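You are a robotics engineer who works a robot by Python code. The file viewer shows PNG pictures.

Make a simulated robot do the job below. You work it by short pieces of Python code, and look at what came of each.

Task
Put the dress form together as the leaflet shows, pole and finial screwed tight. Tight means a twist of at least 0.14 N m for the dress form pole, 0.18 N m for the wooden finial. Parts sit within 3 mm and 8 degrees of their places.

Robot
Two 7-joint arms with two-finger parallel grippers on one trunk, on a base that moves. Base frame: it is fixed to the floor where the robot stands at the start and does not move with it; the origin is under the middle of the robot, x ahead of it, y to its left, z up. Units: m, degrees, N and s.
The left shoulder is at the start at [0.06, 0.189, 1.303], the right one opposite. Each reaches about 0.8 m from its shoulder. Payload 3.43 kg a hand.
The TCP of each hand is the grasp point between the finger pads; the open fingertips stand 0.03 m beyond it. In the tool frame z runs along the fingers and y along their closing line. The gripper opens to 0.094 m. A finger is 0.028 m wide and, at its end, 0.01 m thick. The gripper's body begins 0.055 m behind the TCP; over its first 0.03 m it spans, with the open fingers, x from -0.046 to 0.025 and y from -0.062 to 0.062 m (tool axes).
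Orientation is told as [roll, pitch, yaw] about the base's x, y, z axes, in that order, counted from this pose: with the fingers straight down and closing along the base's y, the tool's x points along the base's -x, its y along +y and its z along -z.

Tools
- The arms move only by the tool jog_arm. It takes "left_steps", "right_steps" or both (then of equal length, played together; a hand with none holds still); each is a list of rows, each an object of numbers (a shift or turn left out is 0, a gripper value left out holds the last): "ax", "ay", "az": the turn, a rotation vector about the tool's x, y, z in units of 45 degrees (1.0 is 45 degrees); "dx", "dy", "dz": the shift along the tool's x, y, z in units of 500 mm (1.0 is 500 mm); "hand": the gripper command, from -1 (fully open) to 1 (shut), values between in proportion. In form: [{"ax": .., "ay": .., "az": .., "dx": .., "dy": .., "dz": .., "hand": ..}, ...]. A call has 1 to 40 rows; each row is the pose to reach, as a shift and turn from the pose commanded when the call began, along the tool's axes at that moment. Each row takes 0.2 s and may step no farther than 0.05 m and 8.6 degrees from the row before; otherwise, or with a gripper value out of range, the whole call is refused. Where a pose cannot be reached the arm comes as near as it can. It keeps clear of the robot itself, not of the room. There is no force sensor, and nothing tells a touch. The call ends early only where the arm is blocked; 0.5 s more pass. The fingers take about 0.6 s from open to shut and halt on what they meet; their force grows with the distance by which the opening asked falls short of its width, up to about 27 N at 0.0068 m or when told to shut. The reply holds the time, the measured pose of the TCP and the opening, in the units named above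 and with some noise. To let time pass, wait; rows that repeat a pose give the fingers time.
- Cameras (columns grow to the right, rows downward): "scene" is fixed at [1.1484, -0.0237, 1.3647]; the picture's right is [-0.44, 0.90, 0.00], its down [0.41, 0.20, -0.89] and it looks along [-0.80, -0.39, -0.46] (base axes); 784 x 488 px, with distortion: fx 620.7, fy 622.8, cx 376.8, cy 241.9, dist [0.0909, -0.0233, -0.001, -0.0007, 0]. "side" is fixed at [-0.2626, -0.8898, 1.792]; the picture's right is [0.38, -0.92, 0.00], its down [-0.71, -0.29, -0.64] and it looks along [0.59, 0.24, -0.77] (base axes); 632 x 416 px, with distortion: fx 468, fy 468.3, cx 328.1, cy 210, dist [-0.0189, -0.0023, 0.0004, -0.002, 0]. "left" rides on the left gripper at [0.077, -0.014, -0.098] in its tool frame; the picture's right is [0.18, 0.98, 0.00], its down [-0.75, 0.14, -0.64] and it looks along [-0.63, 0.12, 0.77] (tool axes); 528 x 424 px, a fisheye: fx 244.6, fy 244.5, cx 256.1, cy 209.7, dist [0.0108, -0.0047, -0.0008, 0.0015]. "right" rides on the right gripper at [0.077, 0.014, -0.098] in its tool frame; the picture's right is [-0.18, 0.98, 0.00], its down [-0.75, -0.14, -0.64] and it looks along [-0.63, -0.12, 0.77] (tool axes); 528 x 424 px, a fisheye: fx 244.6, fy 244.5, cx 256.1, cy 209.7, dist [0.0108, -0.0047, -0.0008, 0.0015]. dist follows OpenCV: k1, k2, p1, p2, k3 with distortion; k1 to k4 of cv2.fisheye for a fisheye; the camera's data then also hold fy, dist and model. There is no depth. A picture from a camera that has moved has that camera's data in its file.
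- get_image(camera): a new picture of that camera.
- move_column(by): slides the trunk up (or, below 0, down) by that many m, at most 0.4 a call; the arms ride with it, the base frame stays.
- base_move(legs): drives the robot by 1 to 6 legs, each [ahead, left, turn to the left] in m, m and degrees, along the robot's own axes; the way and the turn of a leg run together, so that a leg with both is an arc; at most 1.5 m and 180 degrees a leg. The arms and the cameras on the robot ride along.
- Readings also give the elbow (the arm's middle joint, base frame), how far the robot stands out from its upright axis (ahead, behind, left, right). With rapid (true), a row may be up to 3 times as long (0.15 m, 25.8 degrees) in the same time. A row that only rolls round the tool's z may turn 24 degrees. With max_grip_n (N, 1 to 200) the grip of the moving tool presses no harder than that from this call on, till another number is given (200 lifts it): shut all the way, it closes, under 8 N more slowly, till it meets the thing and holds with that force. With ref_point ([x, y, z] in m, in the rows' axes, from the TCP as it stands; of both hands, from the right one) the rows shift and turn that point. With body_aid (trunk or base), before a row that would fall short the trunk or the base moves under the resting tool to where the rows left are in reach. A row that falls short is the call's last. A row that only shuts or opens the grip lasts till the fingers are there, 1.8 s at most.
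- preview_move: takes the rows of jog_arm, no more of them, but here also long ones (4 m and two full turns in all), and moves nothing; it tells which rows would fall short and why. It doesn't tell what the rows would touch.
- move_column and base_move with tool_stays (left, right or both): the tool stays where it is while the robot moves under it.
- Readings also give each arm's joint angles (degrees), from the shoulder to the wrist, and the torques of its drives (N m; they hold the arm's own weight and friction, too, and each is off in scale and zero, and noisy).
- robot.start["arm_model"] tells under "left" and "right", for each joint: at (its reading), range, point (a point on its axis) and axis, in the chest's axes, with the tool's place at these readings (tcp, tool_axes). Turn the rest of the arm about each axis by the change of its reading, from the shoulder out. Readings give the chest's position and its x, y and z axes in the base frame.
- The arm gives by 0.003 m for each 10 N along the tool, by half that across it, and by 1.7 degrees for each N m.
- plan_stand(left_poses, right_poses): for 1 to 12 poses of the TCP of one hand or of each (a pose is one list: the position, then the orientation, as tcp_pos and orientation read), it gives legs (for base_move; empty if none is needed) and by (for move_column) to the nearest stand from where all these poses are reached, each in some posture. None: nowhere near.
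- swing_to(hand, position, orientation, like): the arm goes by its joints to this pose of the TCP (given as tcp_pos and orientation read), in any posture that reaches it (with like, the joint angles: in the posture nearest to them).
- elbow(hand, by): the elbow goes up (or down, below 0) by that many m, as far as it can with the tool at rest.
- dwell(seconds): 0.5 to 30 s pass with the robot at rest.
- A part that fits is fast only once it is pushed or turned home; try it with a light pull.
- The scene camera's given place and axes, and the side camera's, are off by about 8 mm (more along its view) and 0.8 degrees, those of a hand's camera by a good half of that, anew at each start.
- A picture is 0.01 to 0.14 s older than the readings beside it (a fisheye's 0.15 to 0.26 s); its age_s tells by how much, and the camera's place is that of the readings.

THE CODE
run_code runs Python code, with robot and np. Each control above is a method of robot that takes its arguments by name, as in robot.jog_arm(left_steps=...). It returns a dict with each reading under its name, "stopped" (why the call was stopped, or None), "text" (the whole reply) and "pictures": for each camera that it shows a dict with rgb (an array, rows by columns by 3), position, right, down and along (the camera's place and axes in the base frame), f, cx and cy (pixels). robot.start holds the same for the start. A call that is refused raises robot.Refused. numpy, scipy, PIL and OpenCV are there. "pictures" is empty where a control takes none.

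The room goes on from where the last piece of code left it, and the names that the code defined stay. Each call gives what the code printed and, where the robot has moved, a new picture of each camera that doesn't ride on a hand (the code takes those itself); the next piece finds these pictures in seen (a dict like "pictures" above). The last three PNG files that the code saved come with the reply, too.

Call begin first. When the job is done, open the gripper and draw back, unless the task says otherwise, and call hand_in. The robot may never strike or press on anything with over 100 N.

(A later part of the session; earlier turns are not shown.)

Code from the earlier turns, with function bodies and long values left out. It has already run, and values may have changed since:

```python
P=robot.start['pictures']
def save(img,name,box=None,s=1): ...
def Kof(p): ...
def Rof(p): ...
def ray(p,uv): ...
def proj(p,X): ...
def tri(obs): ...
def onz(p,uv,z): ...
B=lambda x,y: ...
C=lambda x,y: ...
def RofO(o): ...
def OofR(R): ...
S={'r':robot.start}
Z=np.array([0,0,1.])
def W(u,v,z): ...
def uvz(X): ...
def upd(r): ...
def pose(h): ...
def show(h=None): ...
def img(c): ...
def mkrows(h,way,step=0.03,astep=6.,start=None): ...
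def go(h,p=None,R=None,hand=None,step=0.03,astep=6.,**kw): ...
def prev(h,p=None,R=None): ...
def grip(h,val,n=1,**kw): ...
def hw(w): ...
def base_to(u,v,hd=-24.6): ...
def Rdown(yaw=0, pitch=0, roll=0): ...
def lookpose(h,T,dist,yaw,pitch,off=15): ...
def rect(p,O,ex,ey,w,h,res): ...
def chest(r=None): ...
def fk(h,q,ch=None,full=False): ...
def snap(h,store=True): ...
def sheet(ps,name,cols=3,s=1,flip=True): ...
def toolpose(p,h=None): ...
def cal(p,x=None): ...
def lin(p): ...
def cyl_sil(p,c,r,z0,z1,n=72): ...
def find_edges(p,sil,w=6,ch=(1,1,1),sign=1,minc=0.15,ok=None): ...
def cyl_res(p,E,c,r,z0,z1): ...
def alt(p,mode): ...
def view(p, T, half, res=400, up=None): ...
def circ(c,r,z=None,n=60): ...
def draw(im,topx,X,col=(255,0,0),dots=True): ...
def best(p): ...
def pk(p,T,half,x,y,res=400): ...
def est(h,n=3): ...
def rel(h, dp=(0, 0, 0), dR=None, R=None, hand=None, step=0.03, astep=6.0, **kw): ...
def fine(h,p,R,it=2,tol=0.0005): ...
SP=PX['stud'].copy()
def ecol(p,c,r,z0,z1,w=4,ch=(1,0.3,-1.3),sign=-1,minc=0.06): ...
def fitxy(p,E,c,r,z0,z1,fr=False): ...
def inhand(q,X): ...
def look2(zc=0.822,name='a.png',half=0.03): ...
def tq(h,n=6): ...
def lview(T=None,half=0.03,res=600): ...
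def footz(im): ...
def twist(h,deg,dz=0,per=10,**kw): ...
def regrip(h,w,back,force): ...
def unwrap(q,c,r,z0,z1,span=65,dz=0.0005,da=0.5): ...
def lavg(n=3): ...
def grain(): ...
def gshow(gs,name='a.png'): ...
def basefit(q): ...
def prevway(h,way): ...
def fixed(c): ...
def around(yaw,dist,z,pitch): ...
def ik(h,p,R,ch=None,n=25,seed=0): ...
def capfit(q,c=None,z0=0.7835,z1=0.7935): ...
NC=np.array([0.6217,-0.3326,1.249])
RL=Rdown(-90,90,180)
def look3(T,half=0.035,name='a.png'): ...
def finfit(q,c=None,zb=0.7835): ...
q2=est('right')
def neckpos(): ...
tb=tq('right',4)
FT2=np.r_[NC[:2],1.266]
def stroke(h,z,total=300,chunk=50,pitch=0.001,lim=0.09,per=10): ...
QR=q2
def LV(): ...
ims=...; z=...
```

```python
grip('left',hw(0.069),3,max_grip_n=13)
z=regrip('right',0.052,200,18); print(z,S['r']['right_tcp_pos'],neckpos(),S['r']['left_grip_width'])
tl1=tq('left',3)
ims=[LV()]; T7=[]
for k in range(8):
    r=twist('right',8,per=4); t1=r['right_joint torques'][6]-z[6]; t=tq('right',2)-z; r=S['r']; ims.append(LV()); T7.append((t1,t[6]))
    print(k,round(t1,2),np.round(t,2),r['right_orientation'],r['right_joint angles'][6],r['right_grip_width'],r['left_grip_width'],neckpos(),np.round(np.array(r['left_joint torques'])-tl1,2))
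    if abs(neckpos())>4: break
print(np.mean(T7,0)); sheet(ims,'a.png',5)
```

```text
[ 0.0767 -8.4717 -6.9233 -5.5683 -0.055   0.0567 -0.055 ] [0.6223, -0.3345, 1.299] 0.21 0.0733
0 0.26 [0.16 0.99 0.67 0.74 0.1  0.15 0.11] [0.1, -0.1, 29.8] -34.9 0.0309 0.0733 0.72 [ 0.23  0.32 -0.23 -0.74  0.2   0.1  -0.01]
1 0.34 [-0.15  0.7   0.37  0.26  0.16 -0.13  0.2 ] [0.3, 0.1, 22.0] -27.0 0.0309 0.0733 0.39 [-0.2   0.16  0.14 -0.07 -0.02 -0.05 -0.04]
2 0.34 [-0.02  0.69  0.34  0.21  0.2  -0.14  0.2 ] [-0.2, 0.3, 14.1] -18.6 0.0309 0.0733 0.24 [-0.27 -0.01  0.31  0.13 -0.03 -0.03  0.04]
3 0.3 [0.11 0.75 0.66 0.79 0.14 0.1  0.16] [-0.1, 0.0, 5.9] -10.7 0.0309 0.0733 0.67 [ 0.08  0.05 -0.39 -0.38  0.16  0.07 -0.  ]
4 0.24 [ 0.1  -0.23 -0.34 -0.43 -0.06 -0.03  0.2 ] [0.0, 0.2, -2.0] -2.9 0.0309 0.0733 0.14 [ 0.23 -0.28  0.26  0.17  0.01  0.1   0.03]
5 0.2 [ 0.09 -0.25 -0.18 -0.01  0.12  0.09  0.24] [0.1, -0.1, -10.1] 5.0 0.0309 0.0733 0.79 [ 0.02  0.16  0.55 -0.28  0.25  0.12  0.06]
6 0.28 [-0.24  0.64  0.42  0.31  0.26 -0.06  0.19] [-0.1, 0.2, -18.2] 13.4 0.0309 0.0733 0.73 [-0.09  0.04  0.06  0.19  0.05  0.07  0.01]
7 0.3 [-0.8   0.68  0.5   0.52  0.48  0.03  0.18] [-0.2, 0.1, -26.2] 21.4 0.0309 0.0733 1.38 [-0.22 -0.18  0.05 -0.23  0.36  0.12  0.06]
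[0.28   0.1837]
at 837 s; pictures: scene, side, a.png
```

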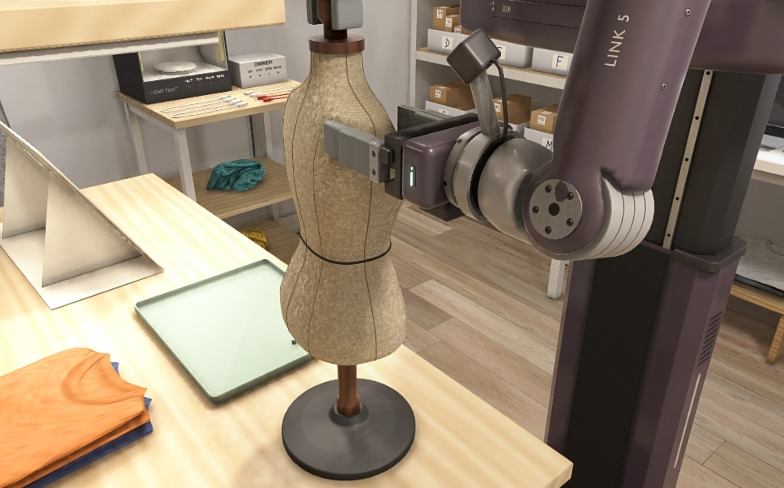

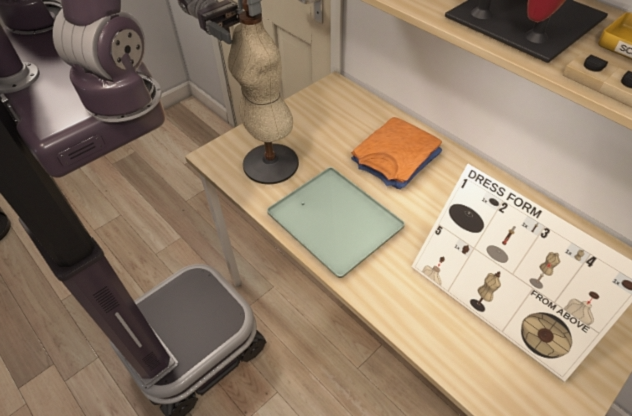

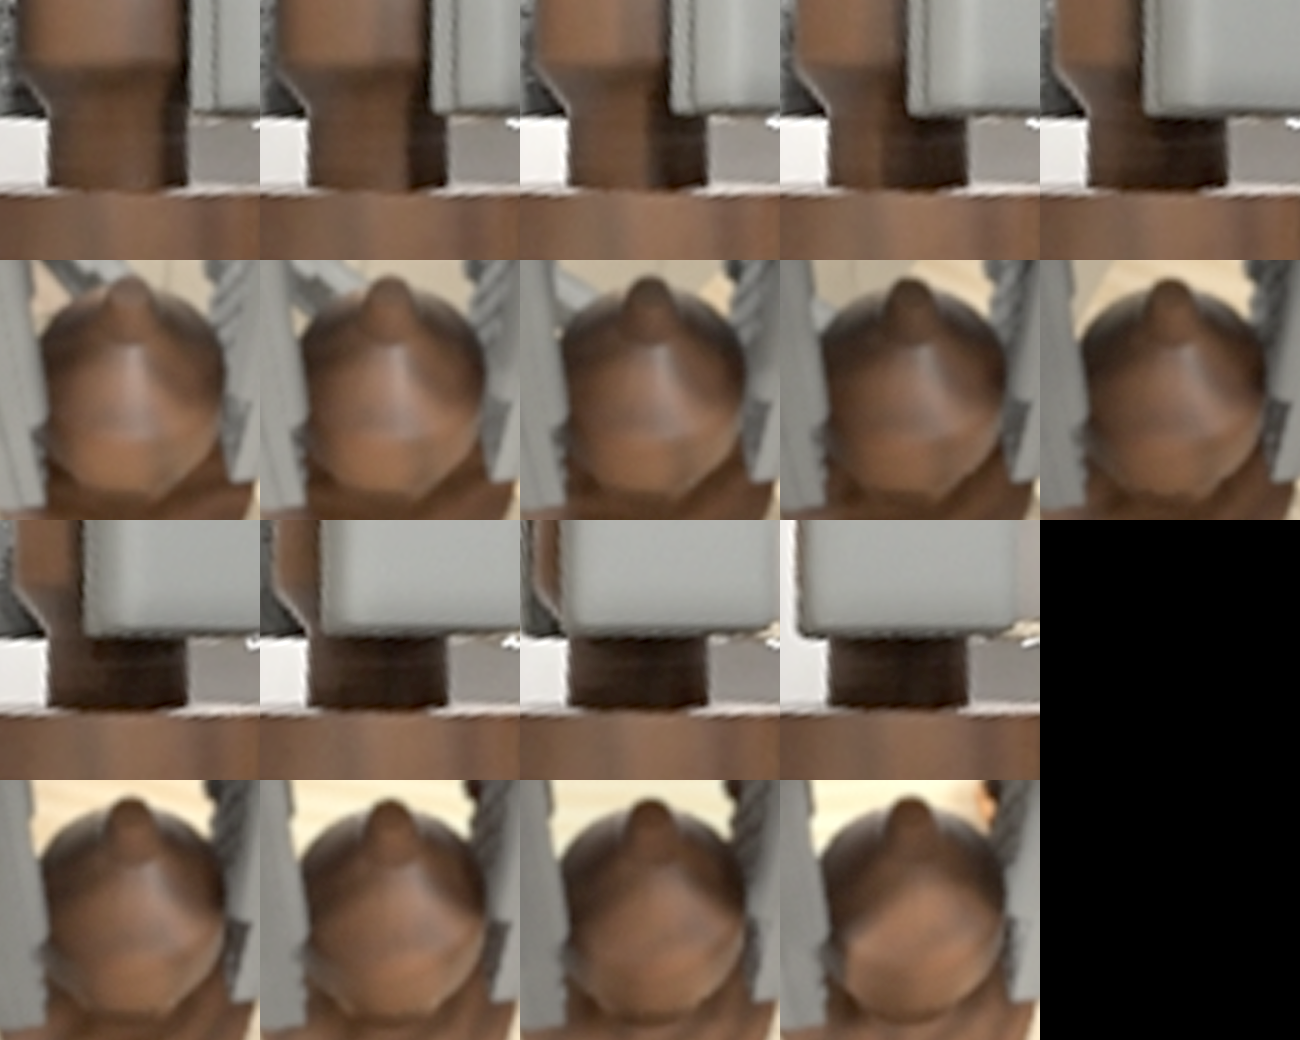

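```python
upd(robot.dwell(seconds=2))
grip('right',hw(0.04),3,max_grip_n=200); grip('right',hw(0.07),3); print(neckpos(),tq('right',4))
rel('right',(0,0,0.022),step=0.008)
grip('left',hw(0.080),3); grip('left',-1,3,max_grip_n=200); print(neckpos())
rel('left',W(-0.002,0.03,0),step=0.01); rel('left',W(0,0.05,0),step=0.02); print(neckpos())
show()
prevway('right',[(W(0.62,-0.044,1.345),None),(W(0.55,-0.25,1.33),None)])
q,ql,s_=look3(np.r_[NC[:2],1.27],half=0.045)
```

```text
0.01 [ 0.105  -8.4625 -6.9425 -5.575  -0.0375  0.055  -0.06  ]
0.03
0.04
left pos [0.6973, -0.186, 1.1853] uvz [0.7114 0.1212 1.1853] ori [-0.1, 89.9, 65.8] w 0.0943 
   q [18.1, 55.7, 41.6, 64.7, -107.3, -95.3, -162.9] tq [-0.34, -15.51, -8.45, -1.96, 0.37, -0.9, -0.03] elb [0.6638, 0.0124, 1.4326]
right pos [0.6216, -0.3348, 1.3196] uvz [ 0.7046 -0.0457  1.3196] ori [-0.2, 0.2, -26.2] w 0.0697 
   q [-19.5, 14.0, 21.9, 91.2, -0.1, 53.1, 21.6] tq [0.07, -8.17, -6.9, -5.75, -0.05, 0.06, -0.03] elb [0.3818, -0.3138, 1.6636]
t 848.4 base [0.249, -0.1036, -24.2] chest [0.2506, -0.1044, 1.399] trunk [-0.971, 0.019] out [0.506, 0.243, 0.351, 0.272]
every row is in reach
[ 0.7038 -0.0456  1.3197] [ -0.1967   0.1567 -26.2719] [0.12, -8.31, -6.95, -5.72, -0.03, 0.06, -0.05]
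at 850 s; pictures: scene, side, a.png
```

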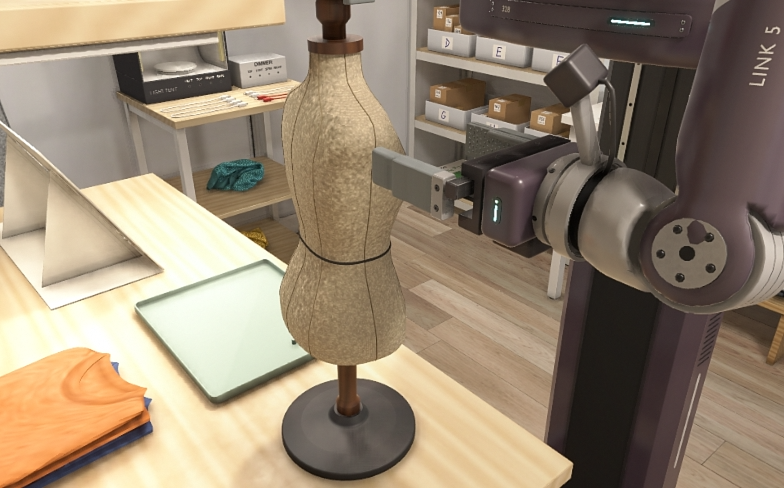

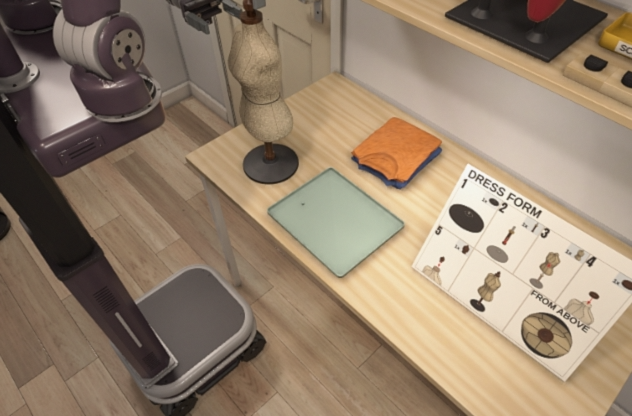

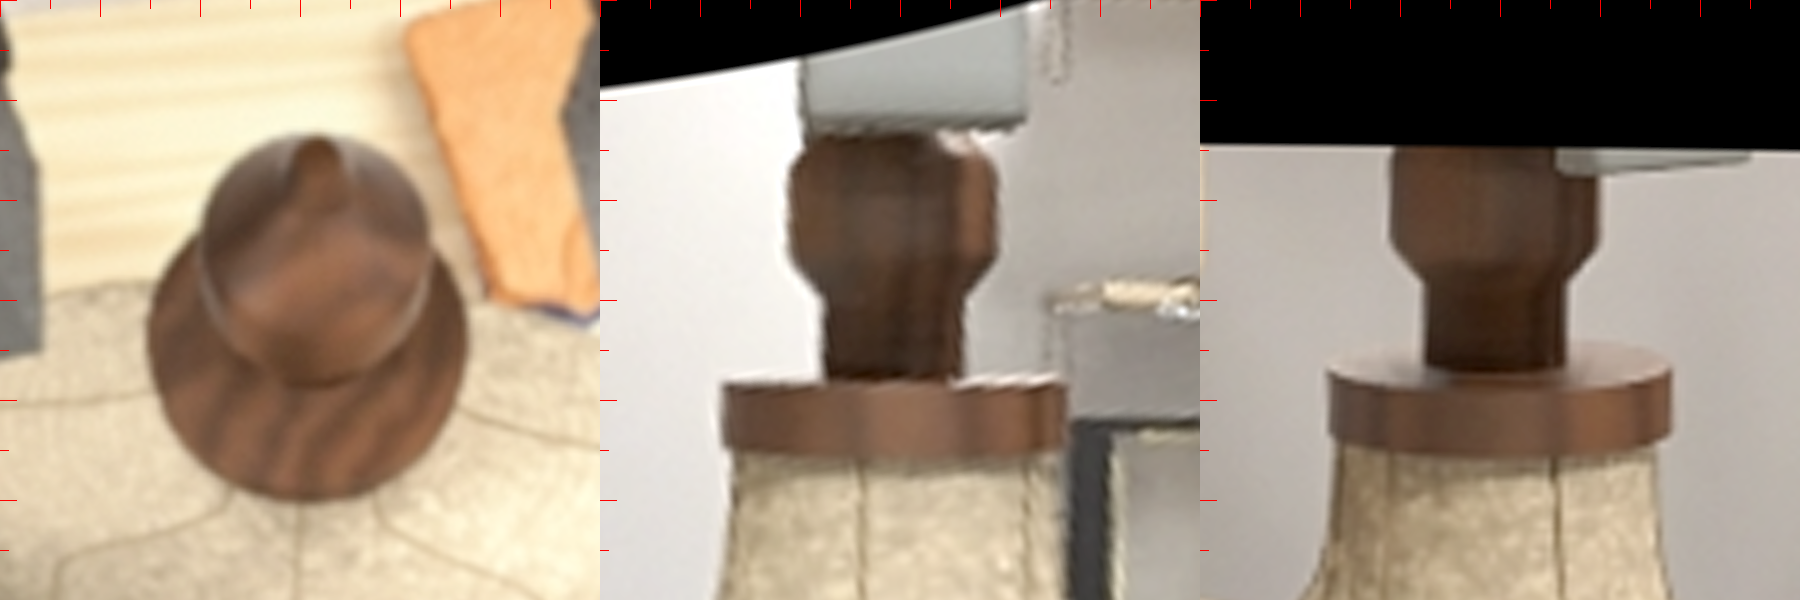

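```python
go('right',W(0.62,-0.044,1.345),None,step=0.015)
go('right',W(0.55,-0.27,1.33),Rdown(0),hand=-1)
go('left',W(0.69,0.19,1.17),RL,step=0.02)
twist('left',-180,per=12)
go('left',W(0.70,0.17,1.0),Rdown(-90,60))
go('left',W(0.704,0.13,0.93),Rdown(-90,50),step=0.02)
qa_=est('left')
go('left',W(0.704,0.11,0.855),Rdown(-90,45),step=0.02)
qb_=est('left')
g=lambda i:(255*(i/255.)**0.75).astype(np.uint8)
sheet([g(view(qa_,np.r_[SP[:2],0.94],0.04,600)[0]),g(view(qb_,np.r_[SP[:2],0.815],0.04,600)[0])],'a.png',2)
print(basefit(qb_))
go('left',W(0.66,0.20,0.98),Rdown(-80,45))
go('left',W(0.56,0.28,1.12),Rdown(-45,25)); show()
s_=img('scene'); d_=img('side')
save(np.vstack([np.hstack([P['scene']['rgb'],s_['rgb']]),np.pad(np.hstack([P['side']['rgb'],d_['rgb']]),((0,0),(0,304),(0,0)))]),'b.png')
```

```text
(array([ 0.6228, -0.3309]), np.float64(0.0848021898294205), np.float64(0.19894530029375337), 43)
left pos [0.6277, 0.0241, 1.1194] uvz [0.5607 0.2832 1.1194] ori [0.4, -25.6, -69.9] w 0.0943 
   q [40.6, 19.2, 52.4, 113.8, -74.2, -26.5, -13.2] tq [-0.07, -8.28, -7.14, -0.32, -0.1, -0.35, 0.06] elb [0.5852, 0.1033, 1.5774]
right pos [0.3874, -0.4742, 1.3345] uvz [ 0.5496 -0.2699  1.3345] ori [0.0, 0.0, -24.8] w 0.0937 
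   q [23.0, -15.0, 27.0, 124.6, 0.1, 43.4, -22.6] tq [0.16, -3.26, -5.15, -5.13, -0.03, 0.02, -0.07] elb [0.2444, -0.3199, 1.7118]
t 869.9 base [0.249, -0.1036, -24.2] chest [0.2483, -0.1056, 1.4099] trunk [-0.983, 0.007] out [0.351, 0.243, 0.406, 0.343]
at 870 s; pictures: scene, side, a.png, b.png
```

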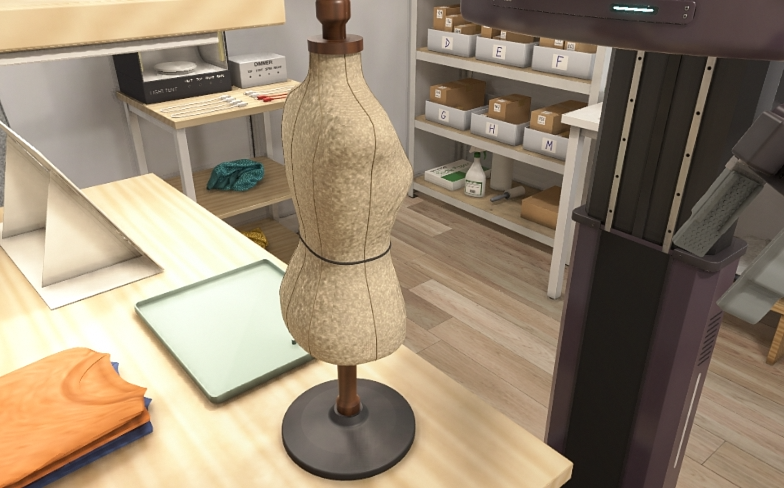

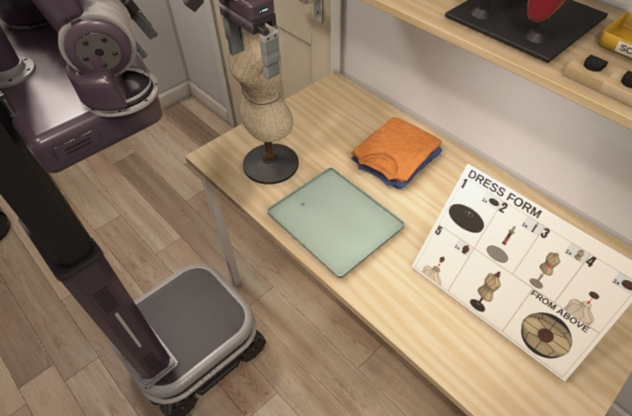

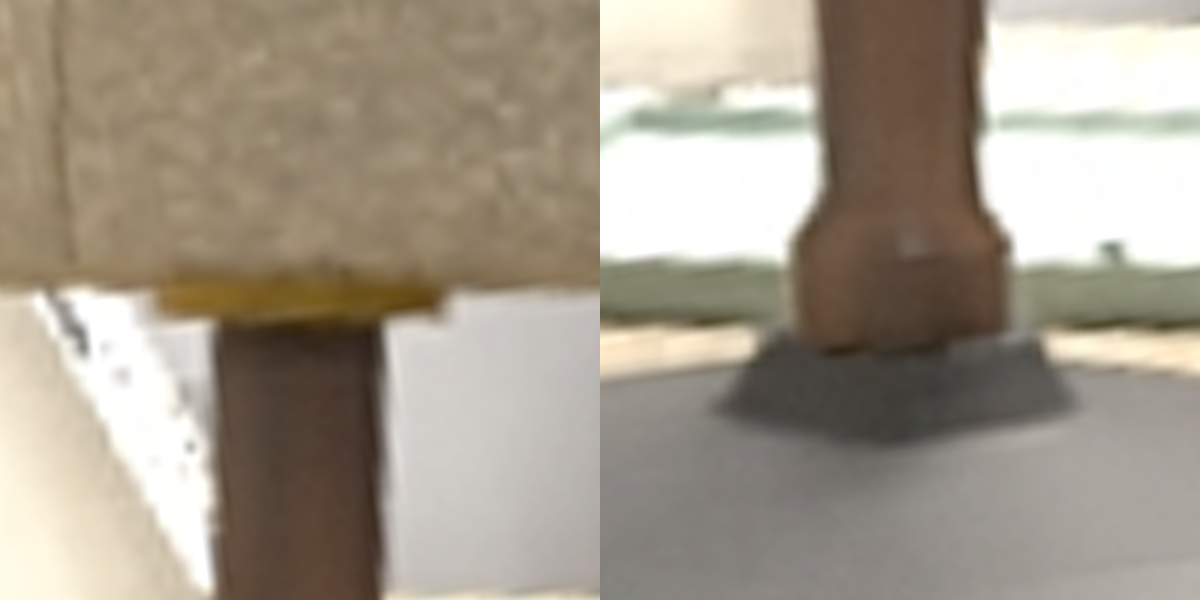

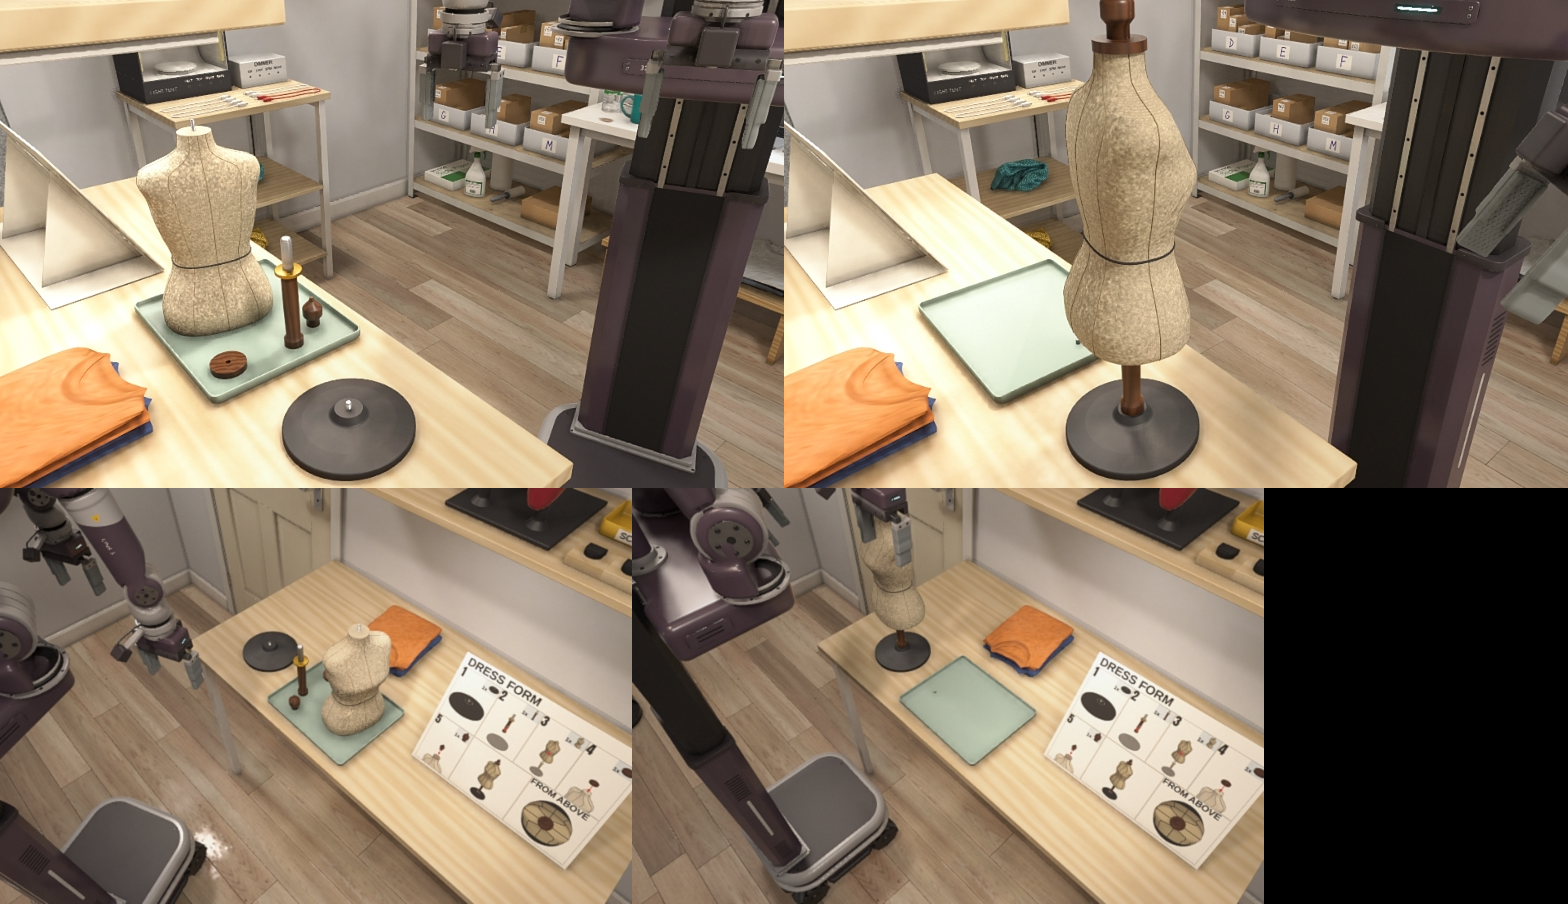

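Request:
hand_in()

```text
Handed in.
```

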